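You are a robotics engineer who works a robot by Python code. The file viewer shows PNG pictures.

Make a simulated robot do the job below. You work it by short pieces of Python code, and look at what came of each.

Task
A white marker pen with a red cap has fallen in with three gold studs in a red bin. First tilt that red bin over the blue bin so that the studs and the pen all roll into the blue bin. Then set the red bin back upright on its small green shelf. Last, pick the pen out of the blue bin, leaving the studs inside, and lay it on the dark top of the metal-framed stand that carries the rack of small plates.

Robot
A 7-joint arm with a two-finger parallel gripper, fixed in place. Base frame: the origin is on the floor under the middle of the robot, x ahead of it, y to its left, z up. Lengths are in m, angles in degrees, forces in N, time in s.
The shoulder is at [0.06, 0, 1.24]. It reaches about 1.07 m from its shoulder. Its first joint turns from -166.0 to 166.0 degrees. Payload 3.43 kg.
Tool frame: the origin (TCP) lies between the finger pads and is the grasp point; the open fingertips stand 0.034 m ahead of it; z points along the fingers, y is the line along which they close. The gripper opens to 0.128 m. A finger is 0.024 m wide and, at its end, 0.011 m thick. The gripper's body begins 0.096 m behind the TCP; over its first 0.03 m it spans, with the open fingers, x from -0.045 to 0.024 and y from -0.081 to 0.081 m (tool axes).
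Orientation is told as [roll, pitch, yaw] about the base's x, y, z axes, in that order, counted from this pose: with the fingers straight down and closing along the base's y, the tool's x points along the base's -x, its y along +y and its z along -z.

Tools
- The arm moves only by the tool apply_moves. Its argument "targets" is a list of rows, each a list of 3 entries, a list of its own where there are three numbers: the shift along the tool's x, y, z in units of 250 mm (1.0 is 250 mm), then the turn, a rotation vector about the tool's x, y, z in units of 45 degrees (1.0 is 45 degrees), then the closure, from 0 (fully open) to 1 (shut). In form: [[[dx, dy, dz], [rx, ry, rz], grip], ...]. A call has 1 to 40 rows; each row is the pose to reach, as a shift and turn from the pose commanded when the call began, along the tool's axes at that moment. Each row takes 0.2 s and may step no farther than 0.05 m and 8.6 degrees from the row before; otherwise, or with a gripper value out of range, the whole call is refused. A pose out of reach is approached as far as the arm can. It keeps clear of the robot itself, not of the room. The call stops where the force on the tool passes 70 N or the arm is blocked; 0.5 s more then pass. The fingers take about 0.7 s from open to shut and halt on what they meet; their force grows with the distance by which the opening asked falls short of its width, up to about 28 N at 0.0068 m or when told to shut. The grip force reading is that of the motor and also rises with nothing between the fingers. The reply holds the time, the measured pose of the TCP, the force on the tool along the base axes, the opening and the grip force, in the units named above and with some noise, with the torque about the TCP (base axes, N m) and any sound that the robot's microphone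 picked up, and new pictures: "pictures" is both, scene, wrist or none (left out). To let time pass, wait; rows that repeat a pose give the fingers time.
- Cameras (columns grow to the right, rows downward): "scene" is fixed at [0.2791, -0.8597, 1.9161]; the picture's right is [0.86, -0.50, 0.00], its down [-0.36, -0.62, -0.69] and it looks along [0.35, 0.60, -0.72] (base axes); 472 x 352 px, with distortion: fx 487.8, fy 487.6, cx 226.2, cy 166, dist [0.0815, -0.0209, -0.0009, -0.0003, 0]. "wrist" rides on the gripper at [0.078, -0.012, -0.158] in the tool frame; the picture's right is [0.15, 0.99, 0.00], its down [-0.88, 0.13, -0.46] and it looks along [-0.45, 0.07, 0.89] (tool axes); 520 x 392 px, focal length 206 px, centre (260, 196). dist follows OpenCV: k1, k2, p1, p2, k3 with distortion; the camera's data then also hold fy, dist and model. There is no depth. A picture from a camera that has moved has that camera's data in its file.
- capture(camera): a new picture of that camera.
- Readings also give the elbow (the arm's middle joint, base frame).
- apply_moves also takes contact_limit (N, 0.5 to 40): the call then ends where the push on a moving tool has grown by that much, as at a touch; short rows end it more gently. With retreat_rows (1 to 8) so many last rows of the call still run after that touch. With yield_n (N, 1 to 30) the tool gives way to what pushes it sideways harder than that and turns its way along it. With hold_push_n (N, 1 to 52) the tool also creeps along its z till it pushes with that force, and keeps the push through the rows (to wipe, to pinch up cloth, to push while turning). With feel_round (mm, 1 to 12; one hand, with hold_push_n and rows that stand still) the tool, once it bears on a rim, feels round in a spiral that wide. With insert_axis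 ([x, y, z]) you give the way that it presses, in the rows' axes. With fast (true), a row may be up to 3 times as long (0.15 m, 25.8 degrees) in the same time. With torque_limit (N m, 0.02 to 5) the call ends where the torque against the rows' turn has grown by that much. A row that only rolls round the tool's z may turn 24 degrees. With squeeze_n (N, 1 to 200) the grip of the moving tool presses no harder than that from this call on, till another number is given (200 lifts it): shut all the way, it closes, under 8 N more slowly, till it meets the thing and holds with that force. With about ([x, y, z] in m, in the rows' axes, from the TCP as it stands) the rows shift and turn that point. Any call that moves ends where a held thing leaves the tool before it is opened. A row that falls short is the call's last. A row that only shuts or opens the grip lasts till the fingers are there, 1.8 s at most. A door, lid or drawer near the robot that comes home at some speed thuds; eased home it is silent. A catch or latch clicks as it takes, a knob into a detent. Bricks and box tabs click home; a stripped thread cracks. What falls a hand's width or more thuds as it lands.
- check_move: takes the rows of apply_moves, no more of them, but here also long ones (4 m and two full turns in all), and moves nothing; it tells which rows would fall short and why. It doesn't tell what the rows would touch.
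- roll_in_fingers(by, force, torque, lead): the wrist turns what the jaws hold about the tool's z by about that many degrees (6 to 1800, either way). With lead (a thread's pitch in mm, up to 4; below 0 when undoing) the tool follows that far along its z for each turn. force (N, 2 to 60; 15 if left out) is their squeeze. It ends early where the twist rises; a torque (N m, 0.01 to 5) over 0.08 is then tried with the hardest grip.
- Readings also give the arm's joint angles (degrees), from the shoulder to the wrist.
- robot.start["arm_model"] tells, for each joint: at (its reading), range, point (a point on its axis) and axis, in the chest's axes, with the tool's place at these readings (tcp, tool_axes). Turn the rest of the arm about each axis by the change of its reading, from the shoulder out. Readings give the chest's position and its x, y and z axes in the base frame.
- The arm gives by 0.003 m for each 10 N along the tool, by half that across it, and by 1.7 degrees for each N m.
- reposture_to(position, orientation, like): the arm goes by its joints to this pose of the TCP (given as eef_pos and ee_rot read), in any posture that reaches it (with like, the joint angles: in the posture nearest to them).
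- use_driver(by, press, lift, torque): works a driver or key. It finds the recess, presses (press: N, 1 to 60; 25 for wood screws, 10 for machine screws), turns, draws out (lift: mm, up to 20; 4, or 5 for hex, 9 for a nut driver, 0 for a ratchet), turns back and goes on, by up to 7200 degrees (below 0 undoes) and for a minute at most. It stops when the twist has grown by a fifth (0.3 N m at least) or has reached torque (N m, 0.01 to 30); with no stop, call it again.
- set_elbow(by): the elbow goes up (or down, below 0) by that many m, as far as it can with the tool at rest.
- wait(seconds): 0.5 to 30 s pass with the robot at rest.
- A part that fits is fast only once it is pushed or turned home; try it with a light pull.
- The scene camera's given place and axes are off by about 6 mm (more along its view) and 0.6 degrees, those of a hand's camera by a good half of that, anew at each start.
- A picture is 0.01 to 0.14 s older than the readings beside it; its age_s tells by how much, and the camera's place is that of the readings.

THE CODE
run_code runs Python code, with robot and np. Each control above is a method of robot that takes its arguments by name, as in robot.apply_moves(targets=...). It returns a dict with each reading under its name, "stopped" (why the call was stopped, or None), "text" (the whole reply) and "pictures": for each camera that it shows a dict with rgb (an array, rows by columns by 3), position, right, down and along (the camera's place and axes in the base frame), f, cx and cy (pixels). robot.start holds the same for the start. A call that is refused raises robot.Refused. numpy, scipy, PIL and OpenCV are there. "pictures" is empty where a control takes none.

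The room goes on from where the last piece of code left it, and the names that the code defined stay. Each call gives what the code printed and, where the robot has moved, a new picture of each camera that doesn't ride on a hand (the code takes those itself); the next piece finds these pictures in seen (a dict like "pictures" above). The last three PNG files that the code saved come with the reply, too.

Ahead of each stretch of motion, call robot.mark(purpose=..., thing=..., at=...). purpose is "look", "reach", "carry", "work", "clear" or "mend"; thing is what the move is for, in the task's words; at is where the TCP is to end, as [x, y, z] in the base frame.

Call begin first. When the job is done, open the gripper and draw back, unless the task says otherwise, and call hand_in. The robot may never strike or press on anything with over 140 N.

Request:
begin()

```text
The code runs in /workdir/runs/start0.
time: 0.0
eef_pos: [0.4694, 0.0417, 1.2762]
ee_rot: [-0.1, 0.0, 0.0]
wrist_force: [-0.4, -0.8, 0.3]
wrist_torque: [0.0, 0.01, 0.01]
gripper_width: 0.1282
finger_force: 0.0
joint angles: [54.8, 113.2, -62.8, 116.5, -56.6, 101.6, -109.2]
elbow: [0.3154, -0.3012, 1.4293]
chest position: [0.0597, 0.0005, 1.2398]
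chest axes: [[1.0, 0.0, 0.0001], [0.0, 1.0, 0.0], [-0.0001, 0.0, 1.0]]
at 0 s; pictures: scene
```

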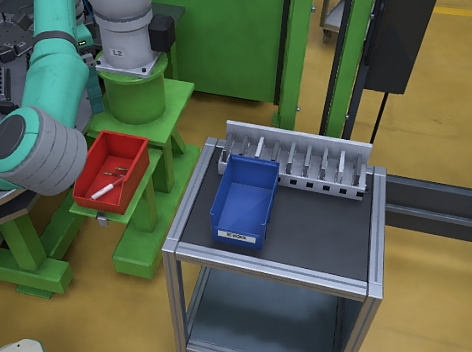

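```python
from PIL import Image
import cv2
print(robot.start.keys())
print(robot.start['arm_model'])
def save(p,name,scale=2,crop=None):
    im=Image.fromarray(p['rgb'])
    if crop: im=im.crop(crop)
    im=im.resize((int(im.width*scale),int(im.height*scale)),Image.BICUBIC); im.save(name)
s0=robot.capture(camera='scene'); w0=robot.capture(camera='wrist')
print(s0['text']); print(w0['text'])
S0=s0['pictures']['scene']; W0=w0['pictures']['wrist']
print({k:v for k,v in S0.items() if k!='rgb'}); print({k:v for k,v in W0.items() if k!='rgb'})
save(S0,'s0.png',3); save(W0,'w0.png',2.5)
```

```text
dict_keys(['stopped', 'text', 'time', 'eef_pos', 'ee_rot', 'wrist_force', 'wrist_torque', 'gripper_width', 'finger_force', 'joint angles', 'elbow', 'chest position', 'chest axes', 'pictures', 'arm_model'])
{'at': [54.85, 113.18, -62.84, 116.54, -56.63, 101.56, -109.22], 'range': [[-164.0, 164.0], [-84.0, 124.0], [-147.0, 147.0], [2.0, 147.0], [-164.0, 164.0], [-115.0, 115.0], [-172.0, 172.0]], 'point': [[0.0001, 0.0001, 0.1002], [0.0001, 0.0001, 0.0002], [0.0691, -0.0979, 0.0515], [0.2554, -0.2999, 0.1883], [0.3256, -0.201, 0.2347], [0.41, 0.0415, 0.287], [0.41, 0.0414, 0.217]], 'axis': [[-0.0001, 0.0, -1.0], [-0.8176, -0.5757, 0.0001], [0.5293, -0.7516, 0.3937], [-0.5748, 0.0236, 0.8179], [0.3218, 0.9256, 0.1995], [-0.9445, 0.3286, -0.0008], [0.0004, -0.0012, -1.0]], 'slides': [False, False, False, False, False, False, False], 'tcp': [0.4101, 0.0412, 0.036], 'tool_axes': [[-1.0, -0.0006, -0.0004], [-0.0006, 1.0, -0.0012], [0.0004, -0.0012, -1.0]]}
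taken
taken
{'position': array([ 0.2791, -0.8597,  1.9161]), 'right': array([ 0.8643, -0.503 ,  0.    ]), 'down': array([-0.3627, -0.6232, -0.6929]), 'along': array([ 0.3485,  0.5989, -0.721 ]), 'f': 487.8, 'cx': 226.2, 'cy': 166.0, 'fy': 487.6, 'dist': array([ 0.0815, -0.0209, -0.0009, -0.0003,  0.    ]), 'model': 'radial', 'age_s': 0.12}
{'position': array([0.3932, 0.0307, 1.4323]), 'right': array([-0.1462,  0.9892, -0.0021]), 'down': array([0.8805, 0.1311, 0.4557]), 'along': array([ 0.451 ,  0.0648, -0.8901]), 'f': 205.6, 'cx': 260.0, 'cy': 196.0, 'age_s': 0.098}
at 0 s; pictures: s0.png, w0.png
```

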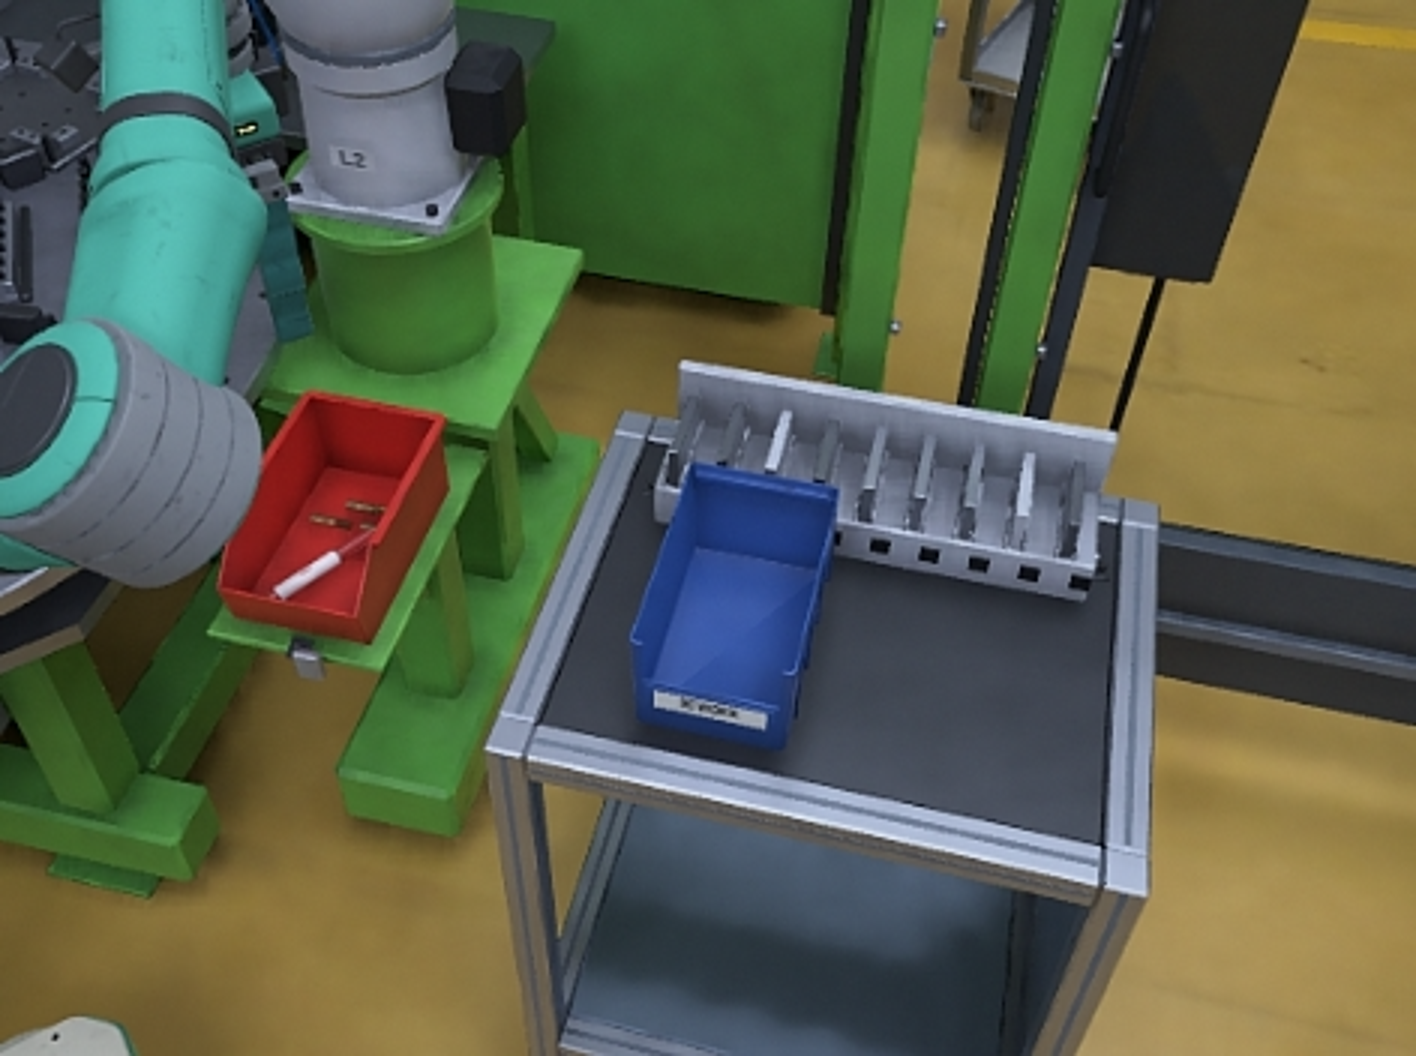

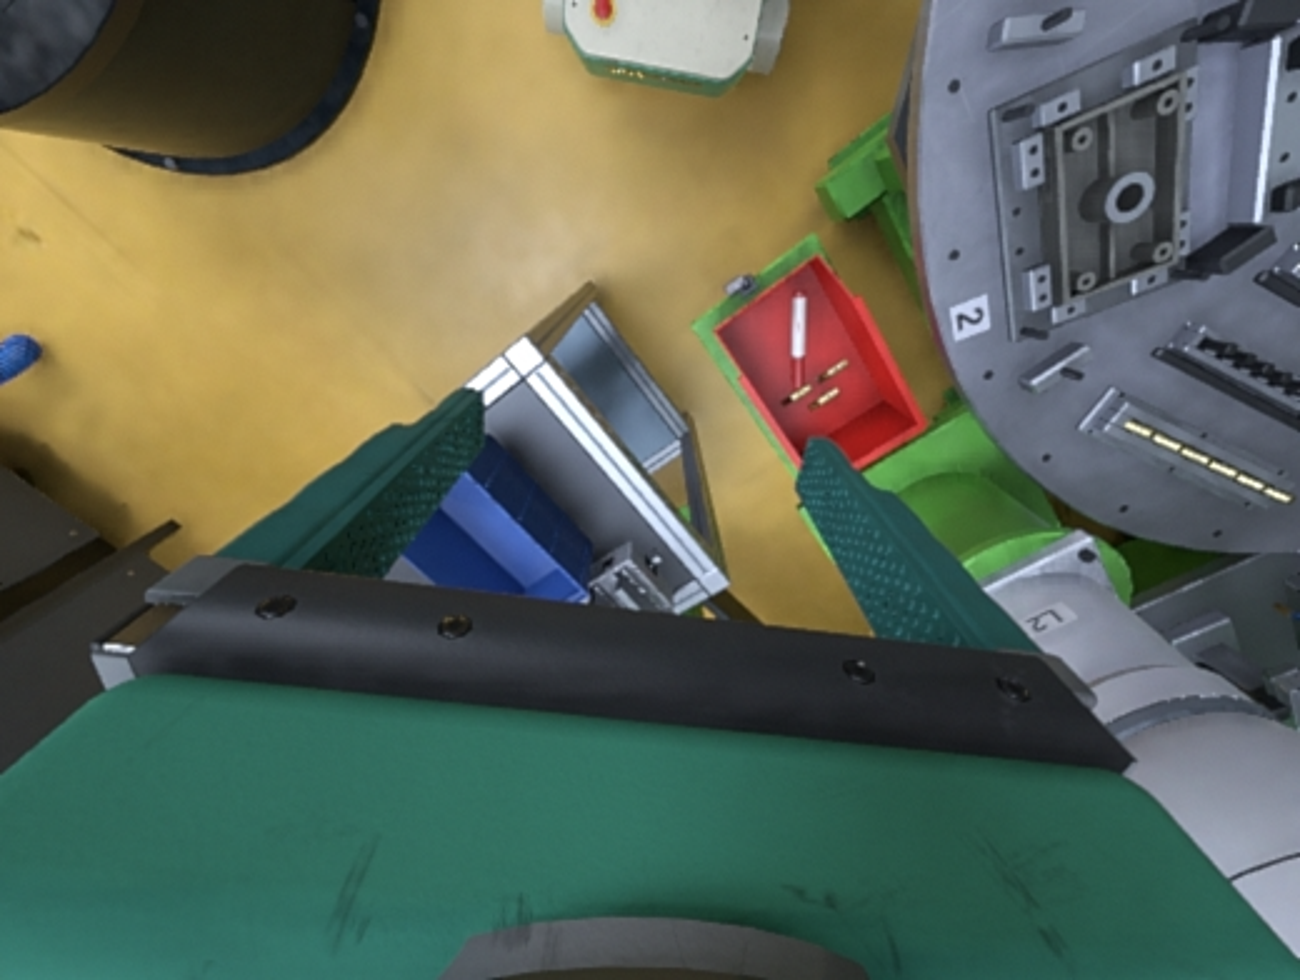

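```python
def avg(cam,n=8):
    ps=[robot.capture(camera=cam)['pictures'][cam] for _ in range(n)]
    p=dict(ps[-1]); p['rgb']=np.mean([q['rgb'].astype(float) for q in ps],0).round().astype(np.uint8)
    for k in ['position','right','down','along']: p[k]=np.mean([q[k] for q in ps],0)
    return p
from PIL import ImageDraw
def zoom(p,name,crop,scale=8,step=10,pts=None):
    im=Image.fromarray(p['rgb']).crop(crop)
    im=im.resize((im.width*scale,im.height*scale),Image.BICUBIC)
    d=ImageDraw.Draw(im)
    for u in range((crop[0]//step+1)*step,crop[2],step):
        x=(u-crop[0]+.5)*scale; d.line([(x,0),(x,8)],fill='yellow'); d.text((x+2,8),str(u),fill='yellow')
        for v in range((crop[1]//step+1)*step,crop[3],step):
            y=(v-crop[1]+.5)*scale; d.ellipse([x-1,y-1,x+1,y+1],fill='yellow')
    for v in range((crop[1]//step+1)*step,crop[3],step):
        y=(v-crop[1]+.5)*scale; d.line([(0,y),(8,y)],fill='yellow'); d.text((10,y-5),str(v),fill='yellow')
    if pts is not None:
        for u,v in pts:
            x=(u-crop[0]+.5)*scale;y=(v-crop[1]+.5)*scale
            d.ellipse([x-3,y-3,x+3,y+3],outline='cyan')
    im.save(name)
S0=avg('scene'); W0=avg('wrist')
zoom(S0,'a.png',(55,115,175,240),9); zoom(W0,'b.png',(265,80,385,205),9); zoom(S0,'c.png',(190,135,305,260),9)
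```

```text
at 0 s; pictures: a.png, b.png, c.png
```

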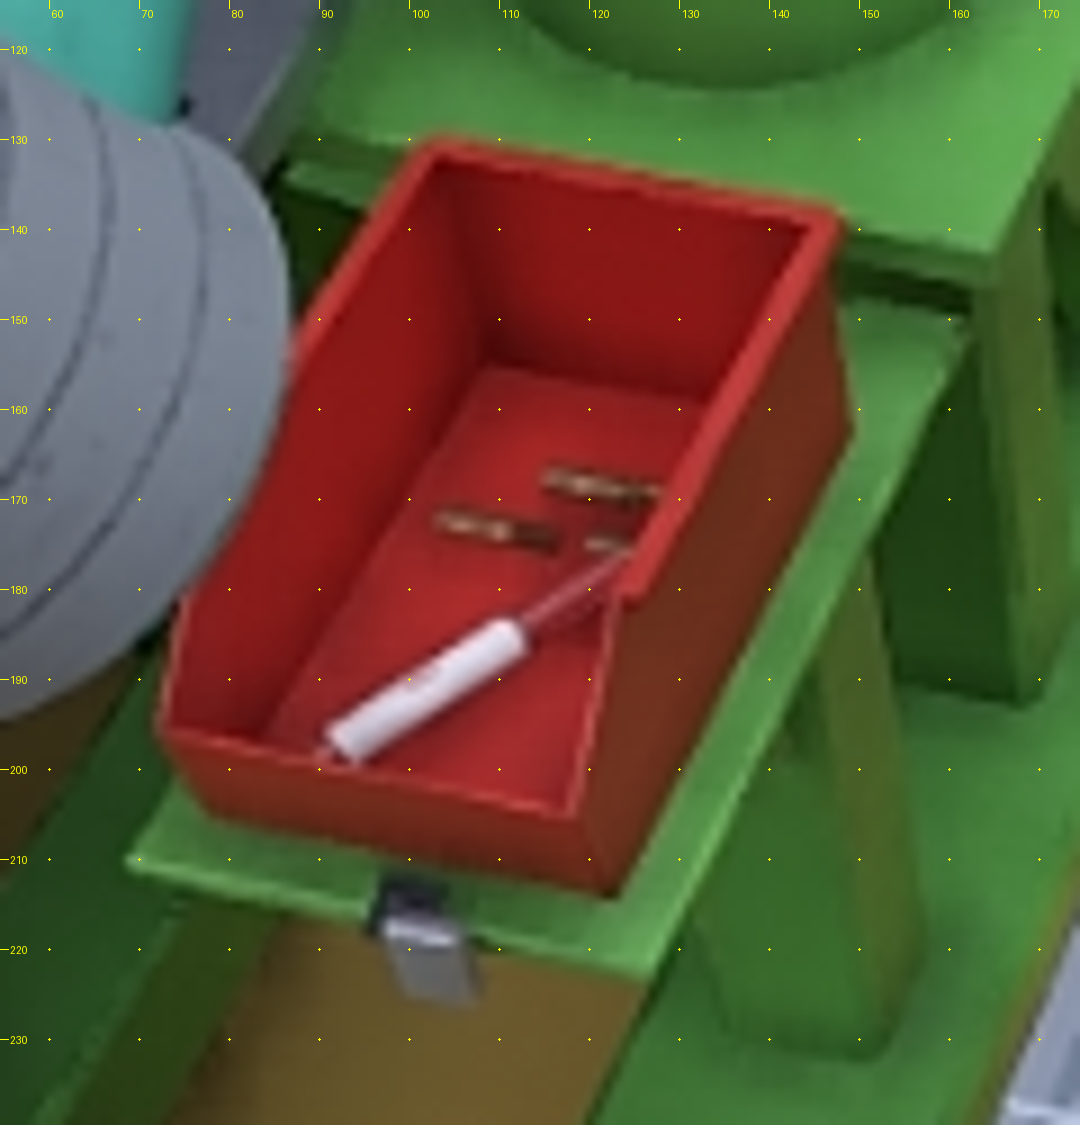

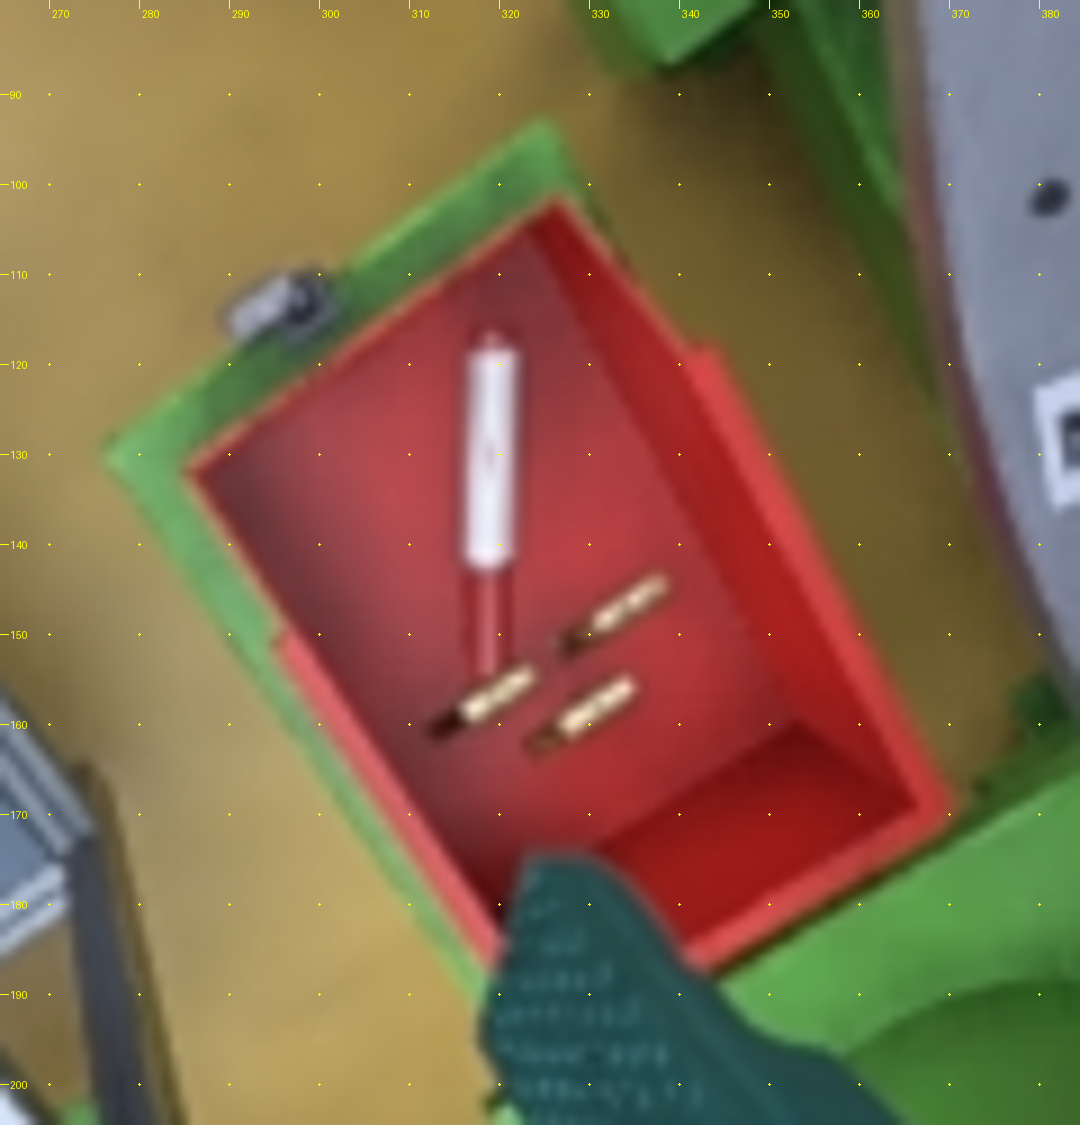

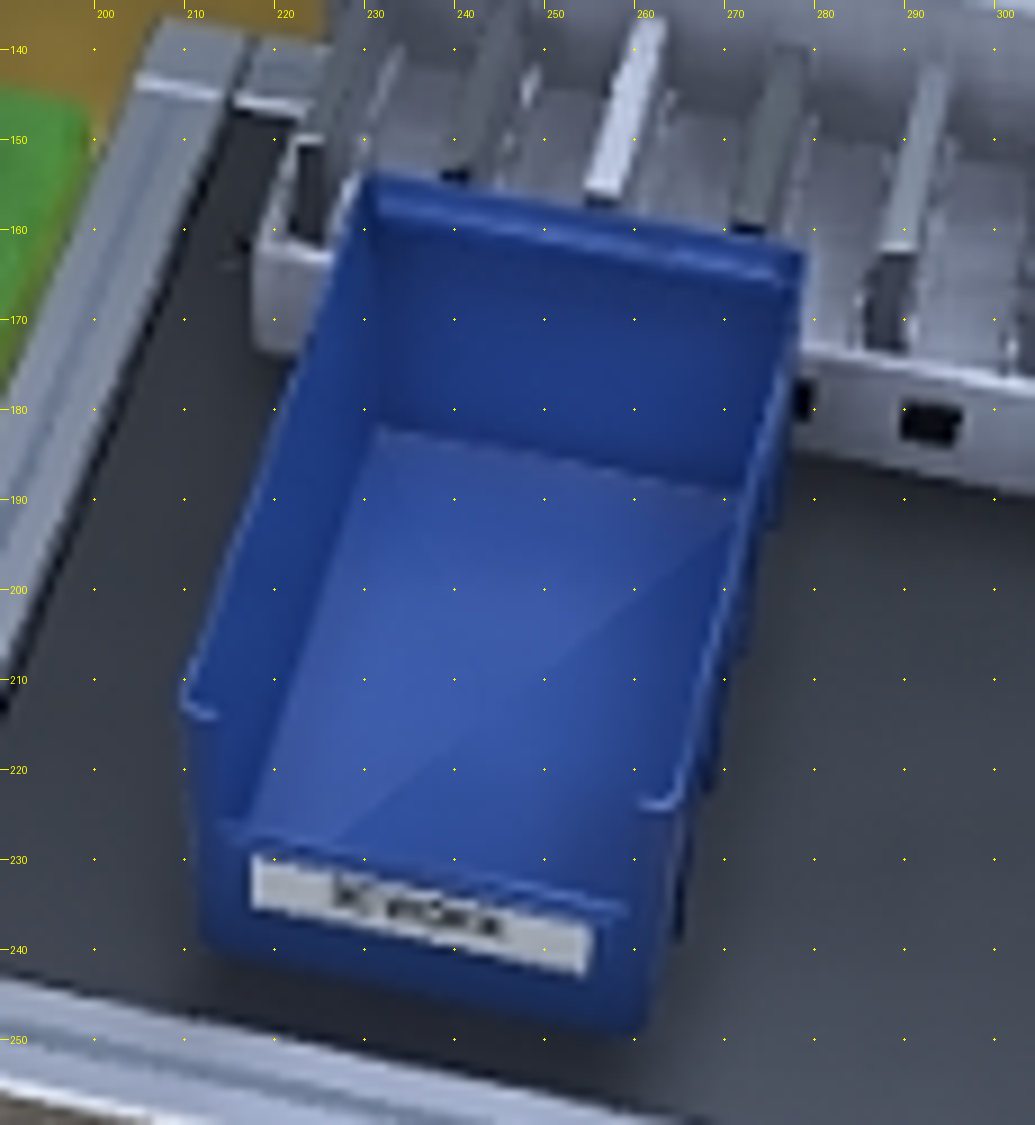

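```python
np.set_printoptions(precision=4,suppress=True)
def ray(p,uv):
    fy=p.get('fy',p['f'])
    if 'dist' in p:
        K=np.array([[p['f'],0,p['cx']],[0,fy,p['cy']],[0,0,1]])
        x,y=cv2.undistortPoints(np.array([[uv]],float),K,np.array(p['dist']))[0,0]
    else: x,y=(uv[0]-p['cx'])/p['f'],(uv[1]-p['cy'])/fy
    d=x*np.array(p['right'])+y*np.array(p['down'])+np.array(p['along'])
    return np.array(p['position']),d/np.linalg.norm(d)
def proj(p,X):
    X=np.atleast_2d(X)-p['position']; z=X@p['along']; x=X@p['right']/z; y=X@p['down']/z
    if 'dist' in p:
        k1,k2,p1,p2,k3=p['dist']; r=x*x+y*y; s=1+k1*r+k2*r*r
        x,y=x*s+2*p1*x*y+p2*(r+2*x*x), y*s+p1*(r+2*y*y)+2*p2*x*y
    return np.stack([p['f']*x+p['cx'],p.get('fy',p['f'])*y+p['cy']],1)
def tri(*obs):
    A=np.zeros((3,3));b=np.zeros(3);R=[]
    for p,uv in obs:
        o,d=ray(p,uv);M=np.eye(3)-np.outer(d,d);A+=M;b+=M@o;R.append((o,M))
    X=np.linalg.solve(A,b); return X,[round(float(np.linalg.norm(M@(X-o))),4) for o,M in R]
def onz(p,uv,z):
    o,d=ray(p,uv);return o+d*(z-o[2])/d[2]
pairs={'lipR':((118,205),(285.3,131.7)),'lipL':((72.3,195.8),(326.5,101.3)),'backL':((102,129.8),(371,169.5)),'rimfrontR':((125.7,181),(294.5,151.3)),
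'shelfR':((127,222.3),(276,130)),'shelfL':((68.5,210),(325,92.5)),'floorBL':((108.5,155),(353,160)),'penend':((92,197.5),(319.3,118.5)),'pencap':((112,185),(318.8,142.5)),'stud':((103,172),(338,144.3))}
for k,(a,b) in pairs.items(): print(k,*tri((S0,a),(W0,b)))
zoom(W0,'b.png',(150,105,305,260),7); zoom(S0,'c.png',(150,110,400,310),5)
```

```text
lipR [0.4834 0.1254 0.7596] [0.0123, 0.0123]
lipL [0.3782 0.2323 0.7541] [0.0139, 0.0139]
backL [0.5447 0.3962 0.8308] [0.0118, 0.0118]
rimfrontR [0.5279 0.1559 0.8155] [0.0114, 0.0114]
shelfR [0.4927 0.1018 0.6938] [0.0122, 0.0122]
shelfL [0.3539 0.2388 0.6916] [0.014, 0.014]
floorBL [0.5464 0.3855 0.7231] [0.0149, 0.0149]
penend [0.4322 0.2353 0.712 ] [0.0132, 0.0132]
pencap [0.5067 0.2523 0.7166] [0.014, 0.014]
stud [0.5015 0.3173 0.722 ] [0.0145, 0.0145]
at 0 s; pictures: b.png, c.png
```

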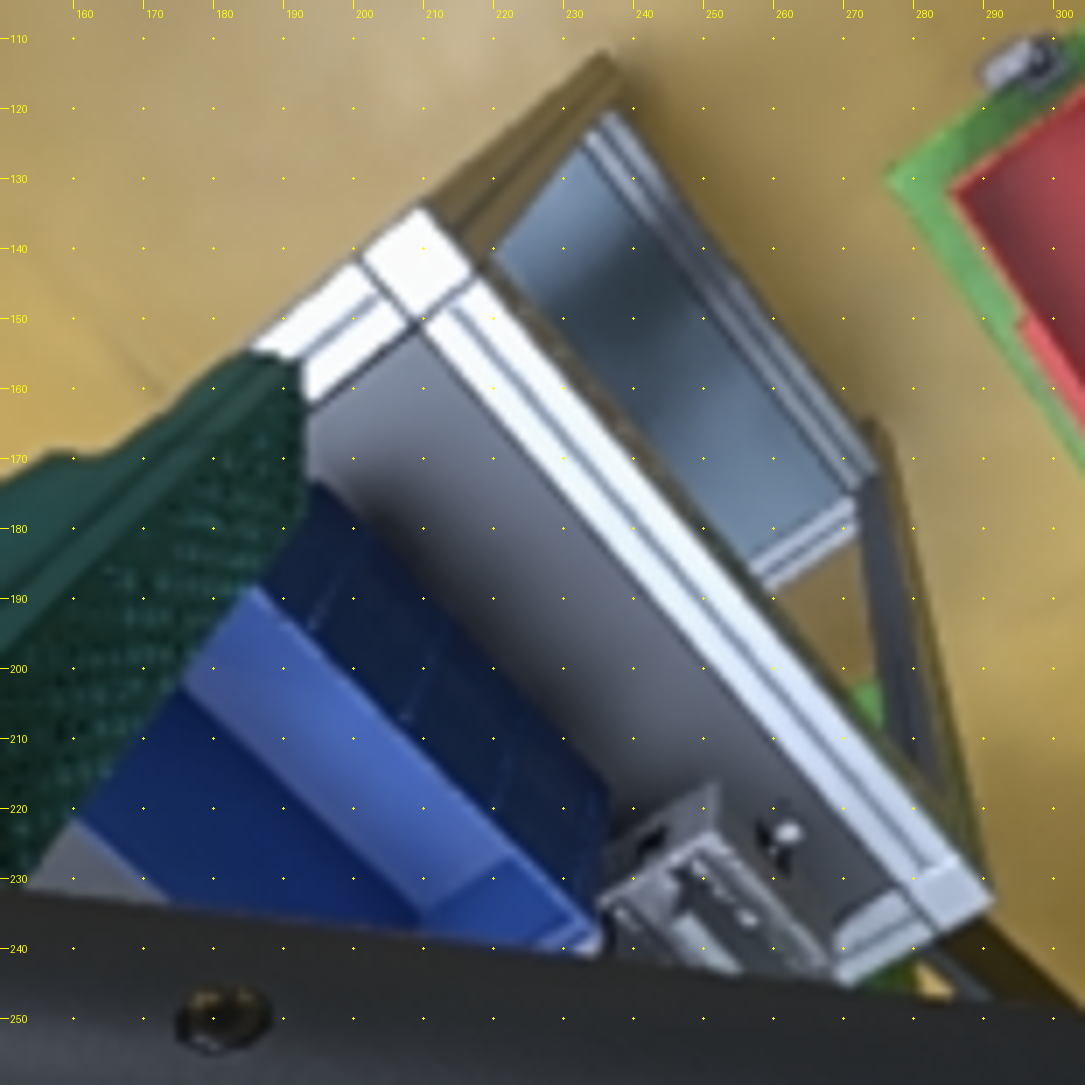

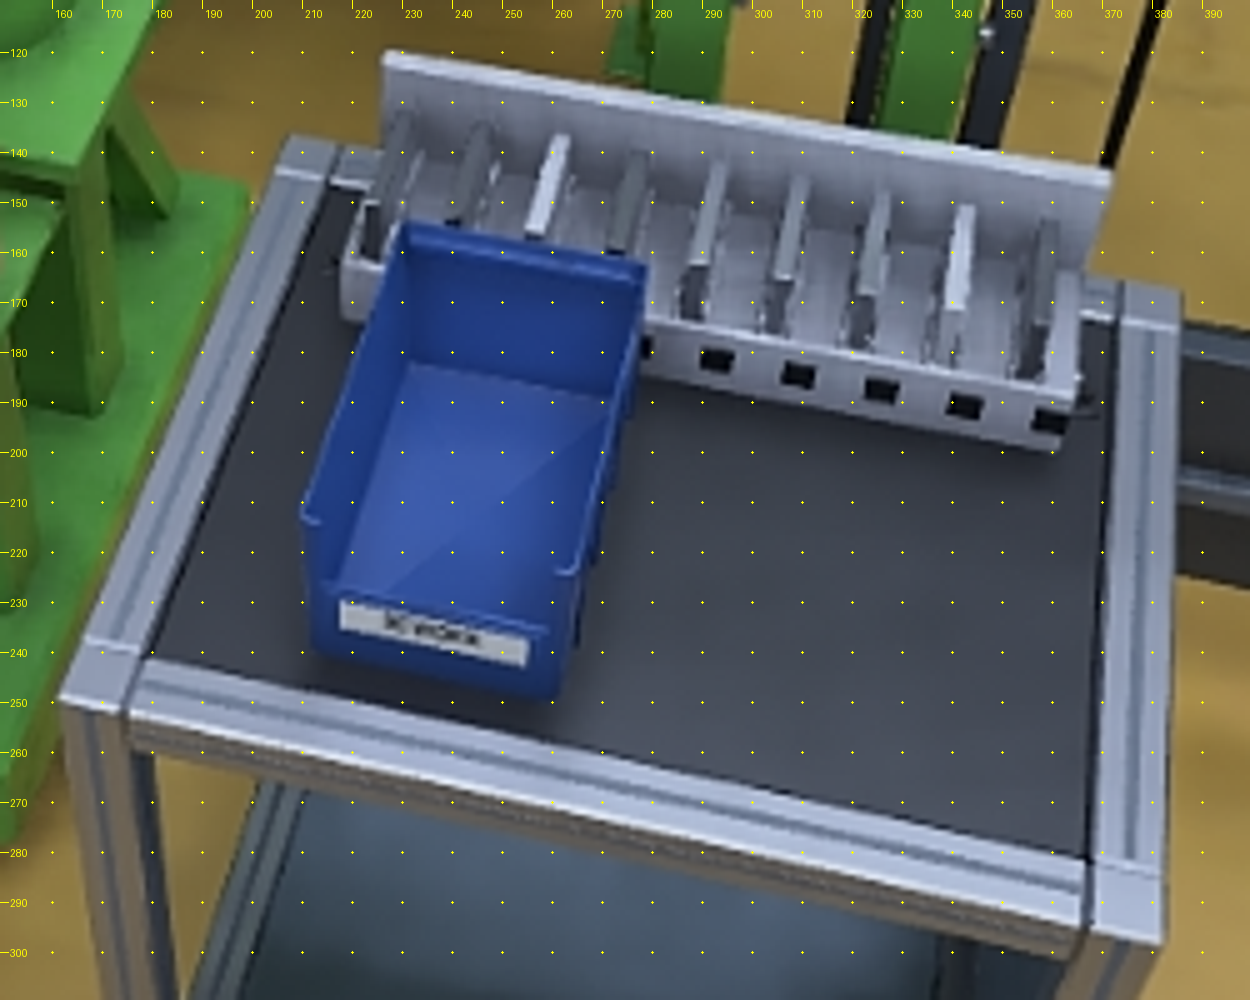

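```python
from scipy.spatial.transform import Rotation as Rot
R0=np.diag([-1.,1,-1])
def Rof(rpy): return Rot.from_euler('xyz',rpy,degrees=True).as_matrix()@R0
pairs.update({'standFL':((161.3,249.3),(209.5,133.3)),'standFLin':((177.7,240.3),(209,151)),'standBL':((207.7,136.3),(291.3,233.3)),'standBLin':((214.7,145.5),(278.3,231.5)),'blueBL':((230.3,153.5),(236,237.5)),'rackFLtop':((217.7,162),(251,223.3)),'rackFLbot':((218,173),(252,216.3))})
for k,(a,b) in pairs.items(): print(k,*tri((S0,a),(W0,b)))
P=np.array(robot.start['eef_pos']);R=Rof(robot.start['ee_rot'])
tips=np.array([[sx*.012,sy*(.064+t),.034] for sx in(-1,1) for sy in(-1,1) for t in (0,.011)])
T=P+tips@R.T
zoom(W0,'b.png',(130,130,390,280),5,pts=proj(W0,T)); zoom(S0,'a.png',(40,10,140,130),9,pts=proj(S0,T))
```

```text
lipR [0.4834 0.1254 0.7596] [0.0123, 0.0123]
lipL [0.3782 0.2323 0.7541] [0.0139, 0.0139]
backL [0.5447 0.3962 0.8308] [0.0118, 0.0118]
rimfrontR [0.5279 0.1559 0.8155] [0.0114, 0.0114]
shelfR [0.4927 0.1018 0.6938] [0.0122, 0.0122]
shelfL [0.3539 0.2388 0.6916] [0.014, 0.014]
floorBL [0.5464 0.3855 0.7231] [0.0149, 0.0149]
penend [0.4322 0.2353 0.712 ] [0.0132, 0.0132]
pencap [0.5067 0.2523 0.7166] [0.014, 0.014]
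stud [0.5015 0.3173 0.722 ] [0.0145, 0.0145]
standFL [ 0.5204 -0.1057  0.7875] [0.0095, 0.0095]
standFLin [ 0.5723 -0.1044  0.7933] [0.0107, 0.0107]
standBL [0.8346 0.2104 0.8148] [0.0071, 0.0071]
standBLin [0.8344 0.1618 0.8131] [0.0075, 0.0075]
blueBL [0.8047 0.0137 0.9152] [0.0056, 0.0056]
rackFLtop [0.7866 0.0562 0.8525] [0.0068, 0.0068]
rackFLbot [0.7892 0.0581 0.8016] [0.0083, 0.0083]
at 0 s; pictures: b.png, a.png
```

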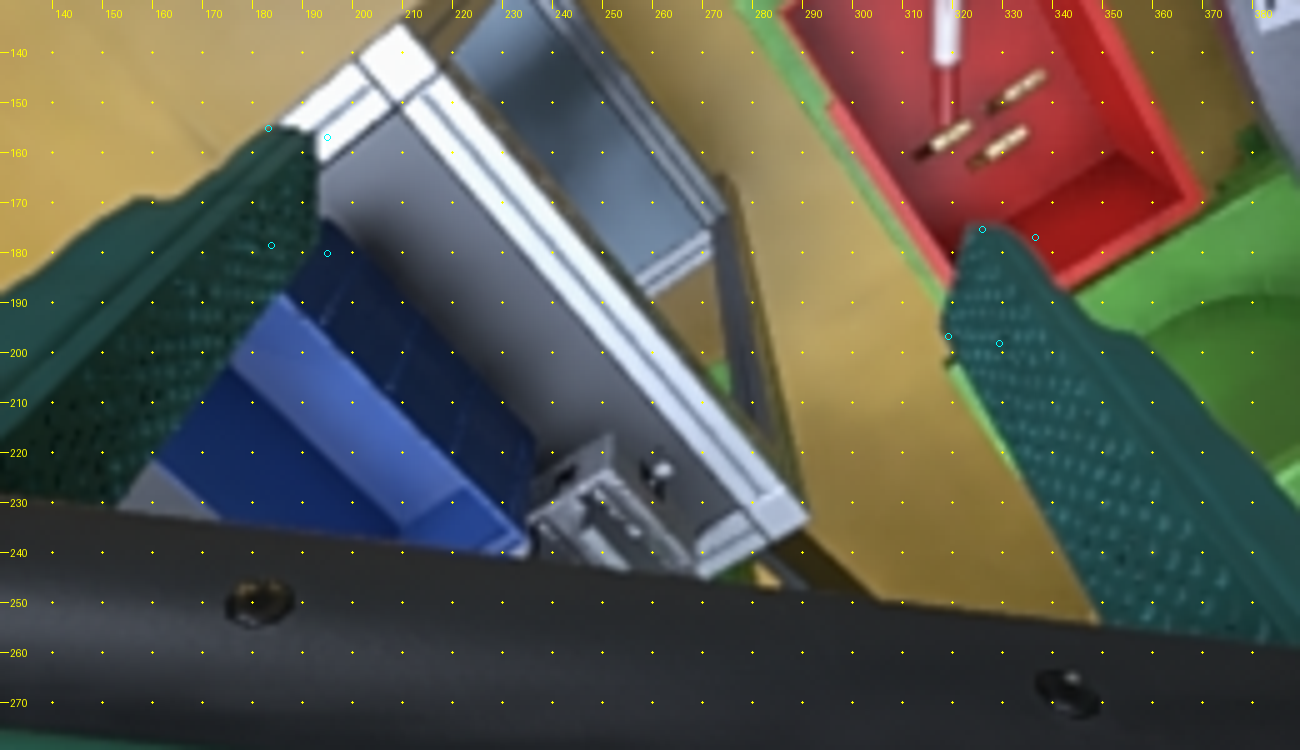

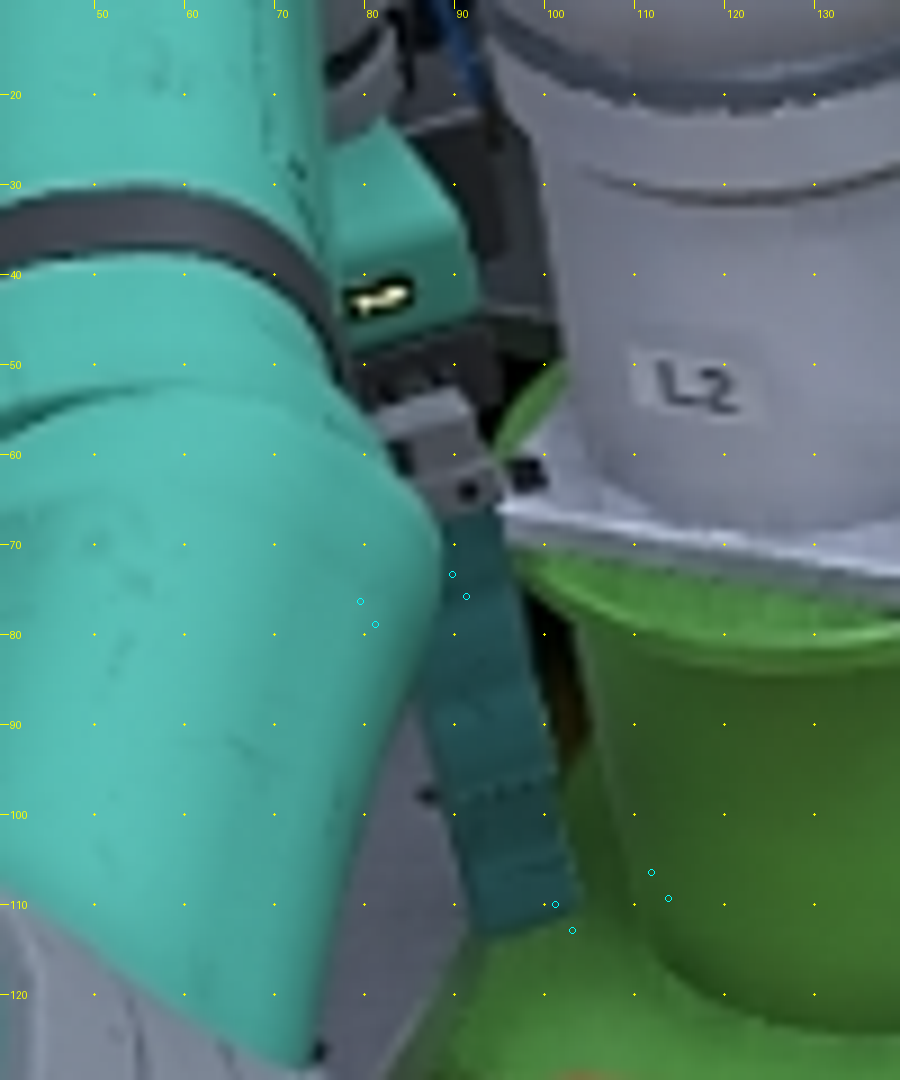

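```python
from scipy.optimize import least_squares
def corr(p,c):
    q=dict(p); M=np.stack([p['right'],p['down'],p['along']],1)
    U,_,Vt=np.linalg.svd(M); M=U@Vt
    q['position']=np.array(p['position'])+M@c[:3]; M2=M@Rot.from_rotvec(c[3:]).as_matrix()
    q['right'],q['down'],q['along']=M2.T; return q
PIC={'S0':S0,'W0':W0}
OBS={k:{'S0':a,'W0':b} for k,(a,b) in pairs.items()}
OBS['standFR']={'S0':(382,298)}; OBS['standBR']={'S0':(386,167.3)}
LEVEL=[['lipR','lipL'],['shelfR','shelfL'],['standFL','standFLin','standBL','standBLin','standFR','standBR'],['backL','rimfrontR'],['penend','pencap']]
RIGHT=[('standFR','standFL','standBL'),('standFL','standBL','standBR'),('standBL','standBR','standFR')]
def tp(P,R,v): return P+R@np.array(v)
FIX=[('S0',tp(P,R,[.012,-.073,.034]),(93,114)),('S0',tp(P,R,[-.012,-.073,.034]),(104,111)),
('W0',tp(P,R,[.012,-.064,.034]),(192.7,155.5)),('W0',tp(P,R,[-.012,-.064,.034]),(193,178.5)),('W0',tp(P,R,[.012,.064,.034]),(323.3,174)),('W0',tp(P,R,[-.012,.064,.034]),(317.3,195))]
def BA(verbose=True):
    global CS,CW,PT
    names=list(OBS)
    X0=[]
    for k in names:
        o=[(PIC[n],uv) for n,uv in OBS[k].items()]
        X0.append(tri(*o)[0] if len(o)>1 else onz(*o[0],.8))
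    def res(x):
        cs,cw=x[:6],x[6:12]; X=dict(zip(names,x[12:].reshape(-1,3)))
        C={n:corr(p,cs if n[0]=='S' else cw) for n,p in PIC.items()}
        r=[cs/np.array([.005,.005,.009,.009,.009,.009]),cw/np.array([.003,.003,.004,.005,.005,.005])]
        for k in names:
            for n,uv in OBS[k].items(): r.append((proj(C[n],X[k])[0]-uv)/.6)
        for n,Y,uv in FIX: r.append((proj(C[n],Y)[0]-uv)/1.0)
        for g in LEVEL: r.append(np.array([X[k][2]-X[g[0]][2] for k in g[1:]])/.001)
        for a,b,c in RIGHT:
            u=X[a]-X[b];v=X[c]-X[b]; r.append([u@v/np.linalg.norm(u)/np.linalg.norm(v)/.004])
        return np.concatenate(r)
    s=least_squares(res,np.r_[np.zeros(12),np.ravel(X0)],loss='soft_l1',f_scale=1.5,x_scale=.01)
    CS,CW=s.x[:6],s.x[6:12];PT=dict(zip(names,s.x[12:].reshape(-1,3)))
    print('cost',s.cost,len(s.fun),CS,CW)
    if verbose:
        for k in names: print(k,PT[k],{n:np.round(proj(cam(n),PT[k])[0]-uv,1).tolist() for n,uv in OBS[k].items()})
        print([np.round(proj(cam(n),Y)[0]-uv,1).tolist() for n,Y,uv in FIX])
def cam(n): return corr(PIC[n],CS if n[0]=='S' else CW)
BA()
```

```text
cost 5.830277087379369 108 [ 0.0017 -0.0015  0.0046  0.0011  0.0151  0.0068] [ 0.0016  0.0016 -0.0008 -0.0002  0.0026 -0.0001]
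lipR [0.4987 0.131  0.7454] {'S0': [0.0, -0.1], 'W0': [-0.0, -0.1]}
lipL [0.3923 0.2372 0.7455] {'S0': [0.1, 0.1], 'W0': [0.1, -0.0]}
backL [0.5688 0.4258 0.7949] {'S0': [-0.5, 0.0], 'W0': [-0.2, 0.4]}
rimfrontR [0.5458 0.1651 0.7949] {'S0': [-0.0, 0.2], 'W0': [0.1, 0.1]}
shelfR [0.5076 0.1057 0.6817] {'S0': [-0.1, -0.3], 'W0': [-0.2, -0.1]}
shelfL [0.368  0.2442 0.6819] {'S0': [0.1, 0.3], 'W0': [0.2, 0.1]}
floorBL [0.5695 0.4104 0.6878] {'S0': [0.3, -0.2], 'W0': [0.0, -0.3]}
penend [0.4476 0.2433 0.6968] {'S0': [-0.1, 0.2], 'W0': [0.1, 0.2]}
pencap [0.5243 0.2629 0.6967] {'S0': [0.1, -0.3], 'W0': [-0.1, -0.3]}
stud [0.5204 0.3326 0.6974] {'S0': [0.2, -0.1], 'W0': [0.0, -0.2]}
standFL [ 0.5338 -0.1057  0.7795] {'S0': [-0.2, -0.3], 'W0': [-0.4, 0.2]}
standFLin [ 0.5872 -0.1036  0.7796] {'S0': [0.4, -0.1], 'W0': [0.2, -0.5]}
standBL [0.8709 0.2291 0.7794] {'S0': [-0.1, 0.0], 'W0': [0.2, 0.1]}
standBLin [0.869  0.1765 0.7795] {'S0': [0.1, 0.1], 'W0': [0.1, -0.1]}
blueBL [0.8312 0.0181 0.8947] {'S0': [-0.1, 0.2], 'W0': [0.0, 0.3]}
rackFLtop [0.8136 0.0629 0.8287] {'S0': [-0.1, 0.2], 'W0': [0.0, 0.2]}
rackFLbot [0.8161 0.0649 0.7764] {'S0': [0.1, -0.1], 'W0': [-0.0, -0.1]}
standFR [ 0.9523 -0.5264  0.7795] {'S0': [0.0, 0.1]}
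standBR [ 1.2892 -0.1917  0.7795] {'S0': [-0.1, 0.1]}
[[0.0, 0.1], [-0.1, -0.6], [0.3, -0.1], [-0.0, 0.1], [0.2, -0.1], [-0.4, 0.3]]
at 0 s; pictures: none, as the robot has not moved
```

```python
c45=np.sqrt(.5)
L=np.array([[c45,c45,0],[-c45,c45,0],[0,0,1]])  # rows: a (depth), l (left), z
def loc(X): return np.array(X)@L.T
def wor(X): return np.array(X)@L
for k in PT: print(k,loc(PT[k]))
S=cam('S0');W=cam('W0')
for n,uv,z in [('red bot FR',(123.3,214.3),.682),('red bot FL',(78,205.3),.682),('red bot BR',(149.3,162.5),.682),('red top BR',(148.3,138),.795),('red top BR in',(144,140),.795),('red top BL in',(103.3,132.7),.795),('shelf BR',(162,149.5),.682),
 ('blue topBR',(279,162.5),.8947),('blue topFL',(209.7,212.5),.89),('blue topFR',(264.3,224),.89),('blue floor BL',(231,182),.779),('blue floor BR',(272,189.5),.779),('blue botFL',(212,239.5),.776),('blue botFR',(261,249.5),.776),('blue lipL',(214,226),.83),('blue lipR',(259,235.5),.83),
 ('rack back L',(226.5,120),.88),('rack back R',(371.5,144),.88),('rack FR bot',(361,199.5),.776)]:
    print(n,loc(onz(S,uv,z)))
for n,uv,z in [('red rim FL out',(343.5,117.5),.795),('red BL in',(366.3,169),.795),('red floor FL',(323,105.5),.686),('blue left rim',(186,188.5),.89),('blue right rim',(160,222),.89),('blue floor R edge',(175.5,202.5),.779),('blue floor BR',(209.5,234.5),.779),('blue bot BL',(236.5,216.5),.776),('blue bot L',(197,175),.776),('pen tip',(318.5,155),.697),('pen end',(319.3,116),.697)]:
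    print(n,loc(onz(W,uv,z)))
```

```text
lipR [ 0.4452 -0.26    0.7454]
lipL [ 0.4451 -0.1097  0.7455]
backL [ 0.7033 -0.1011  0.7949]
rimfrontR [ 0.5027 -0.2692  0.7949]
shelfR [ 0.4337 -0.2842  0.6817]
shelfL [ 0.4329 -0.0876  0.6819]
floorBL [ 0.6929 -0.1125  0.6878]
penend [ 0.4885 -0.1444  0.6968]
pencap [ 0.5566 -0.1848  0.6967]
stud [ 0.6031 -0.1328  0.6974]
standFL [ 0.3027 -0.4522  0.7795]
standFLin [ 0.342  -0.4884  0.7796]
standBL [ 0.7778 -0.4538  0.7794]
standBLin [ 0.7393 -0.4897  0.7795]
blueBL [ 0.6005 -0.5749  0.8947]
rackFLtop [ 0.6198 -0.5308  0.8287]
rackFLbot [ 0.623  -0.5312  0.7764]
standFR [ 0.3011 -1.0456  0.7795]
standBR [ 0.776  -1.0471  0.7795]
red bot FR [ 0.4595 -0.2616  0.682 ]
red bot FL [ 0.4591 -0.1072  0.682 ]
red bot BR [ 0.6975 -0.2613  0.682 ]
red top BR [ 0.7041 -0.2683  0.795 ]
red top BR in [ 0.6912 -0.2579  0.795 ]
red top BL in [ 0.6911 -0.1129  0.795 ]
shelf BR [ 0.7708 -0.2829  0.682 ]
blue topBR [ 0.6002 -0.7218  0.8947]
blue topFL [ 0.3748 -0.5734  0.89  ]
blue topFR [ 0.373  -0.7218  0.89  ]
blue floor BL [ 0.5929 -0.5809  0.779 ]
blue floor BR [ 0.5938 -0.7109  0.779 ]
blue botFL [ 0.3699 -0.5794  0.776 ]
blue botFR [ 0.3708 -0.72    0.776 ]
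blue lipL [ 0.3779 -0.5838  0.83  ]
blue lipR [ 0.3769 -0.7102  0.83  ]
rack back L [ 0.763  -0.5236  0.88  ]
rack back R [ 0.7625 -0.9812  0.88  ]
rack FR bot [ 0.6232 -0.9783  0.776 ]
red rim FL out [ 0.5026 -0.1011  0.795 ]
red BL in [ 0.6916 -0.1118  0.795 ]
red floor FL [ 0.4619 -0.1128  0.686 ]
blue left rim [ 0.3772 -0.5801  0.89  ]
blue right rim [ 0.4109 -0.7317  0.89  ]
blue floor R edge [ 0.4095 -0.7178  0.779 ]
blue floor BR [ 0.5897 -0.7175  0.779 ]
blue bot BL [ 0.5894 -0.5794  0.776 ]
blue bot L [ 0.3795 -0.5809  0.776 ]
pen tip [ 0.5968 -0.2082  0.697 ]
pen end [ 0.4808 -0.1405  0.697 ]
at 0 s; pictures: none, as the robot has not moved
```

```python
for n,a,b in [('L2',(117,53),(419,248)),('bolt',(98,62),(434.5,221.5))]:
    X,e=tri((S,a),(W,b)); print(n,loc(X),e)
ew=[(370,10),(367,60),(368,100),(375,130),(386,155),(402,178),(420,197),(450,215),(490,222)]
es=[(92,116),(86,127),(35,192),(20,207),(2,217)]
for z in [.8,.85,.9,.95,1.0]:
    A=np.array([loc(onz(W,u,z)) for u in ew])[:,:2];B=np.array([loc(onz(S,u,z)) for u in es])[:,:2]
    s=least_squares(lambda x:np.linalg.norm(A-x[:2],axis=1)-x[2],[.6,.4,.5])
    print(z,s.x,np.abs(s.fun).max(),np.linalg.norm(B-s.x[:2],axis=1)-s.x[2])
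zoom(W0,'b.png',(330,100,520,392),4); zoom(S0,'a.png',(0,0,200,260),5)
```

```text
L2 [ 0.8363 -0.1405  1.0212] [0.001, 0.001]
bolt [ 0.8366 -0.0639  0.9709] [0.0013, 0.0013]
0.8 [0.669  0.6151 0.6607] 0.004483971406475162 [0.0036 0.0033 0.0407 0.0565 0.0539]
0.85 [0.64   0.5464 0.6085] 0.004130176239257599 [0.0188 0.0201 0.0647 0.0815 0.0804]
0.9 [0.611  0.4777 0.5564] 0.0037763811469481157 [0.0346 0.0376 0.0893 0.107  0.1074]
0.95 [0.582  0.409  0.5043] 0.0034225860554758514 [0.0511 0.0559 0.1146 0.1332 0.1351]
1.0 [0.553  0.3403 0.4521] 0.003068792843571533 [0.0685 0.075  0.1408 0.1601 0.1634]
at 0 s; pictures: b.png, a.png
```

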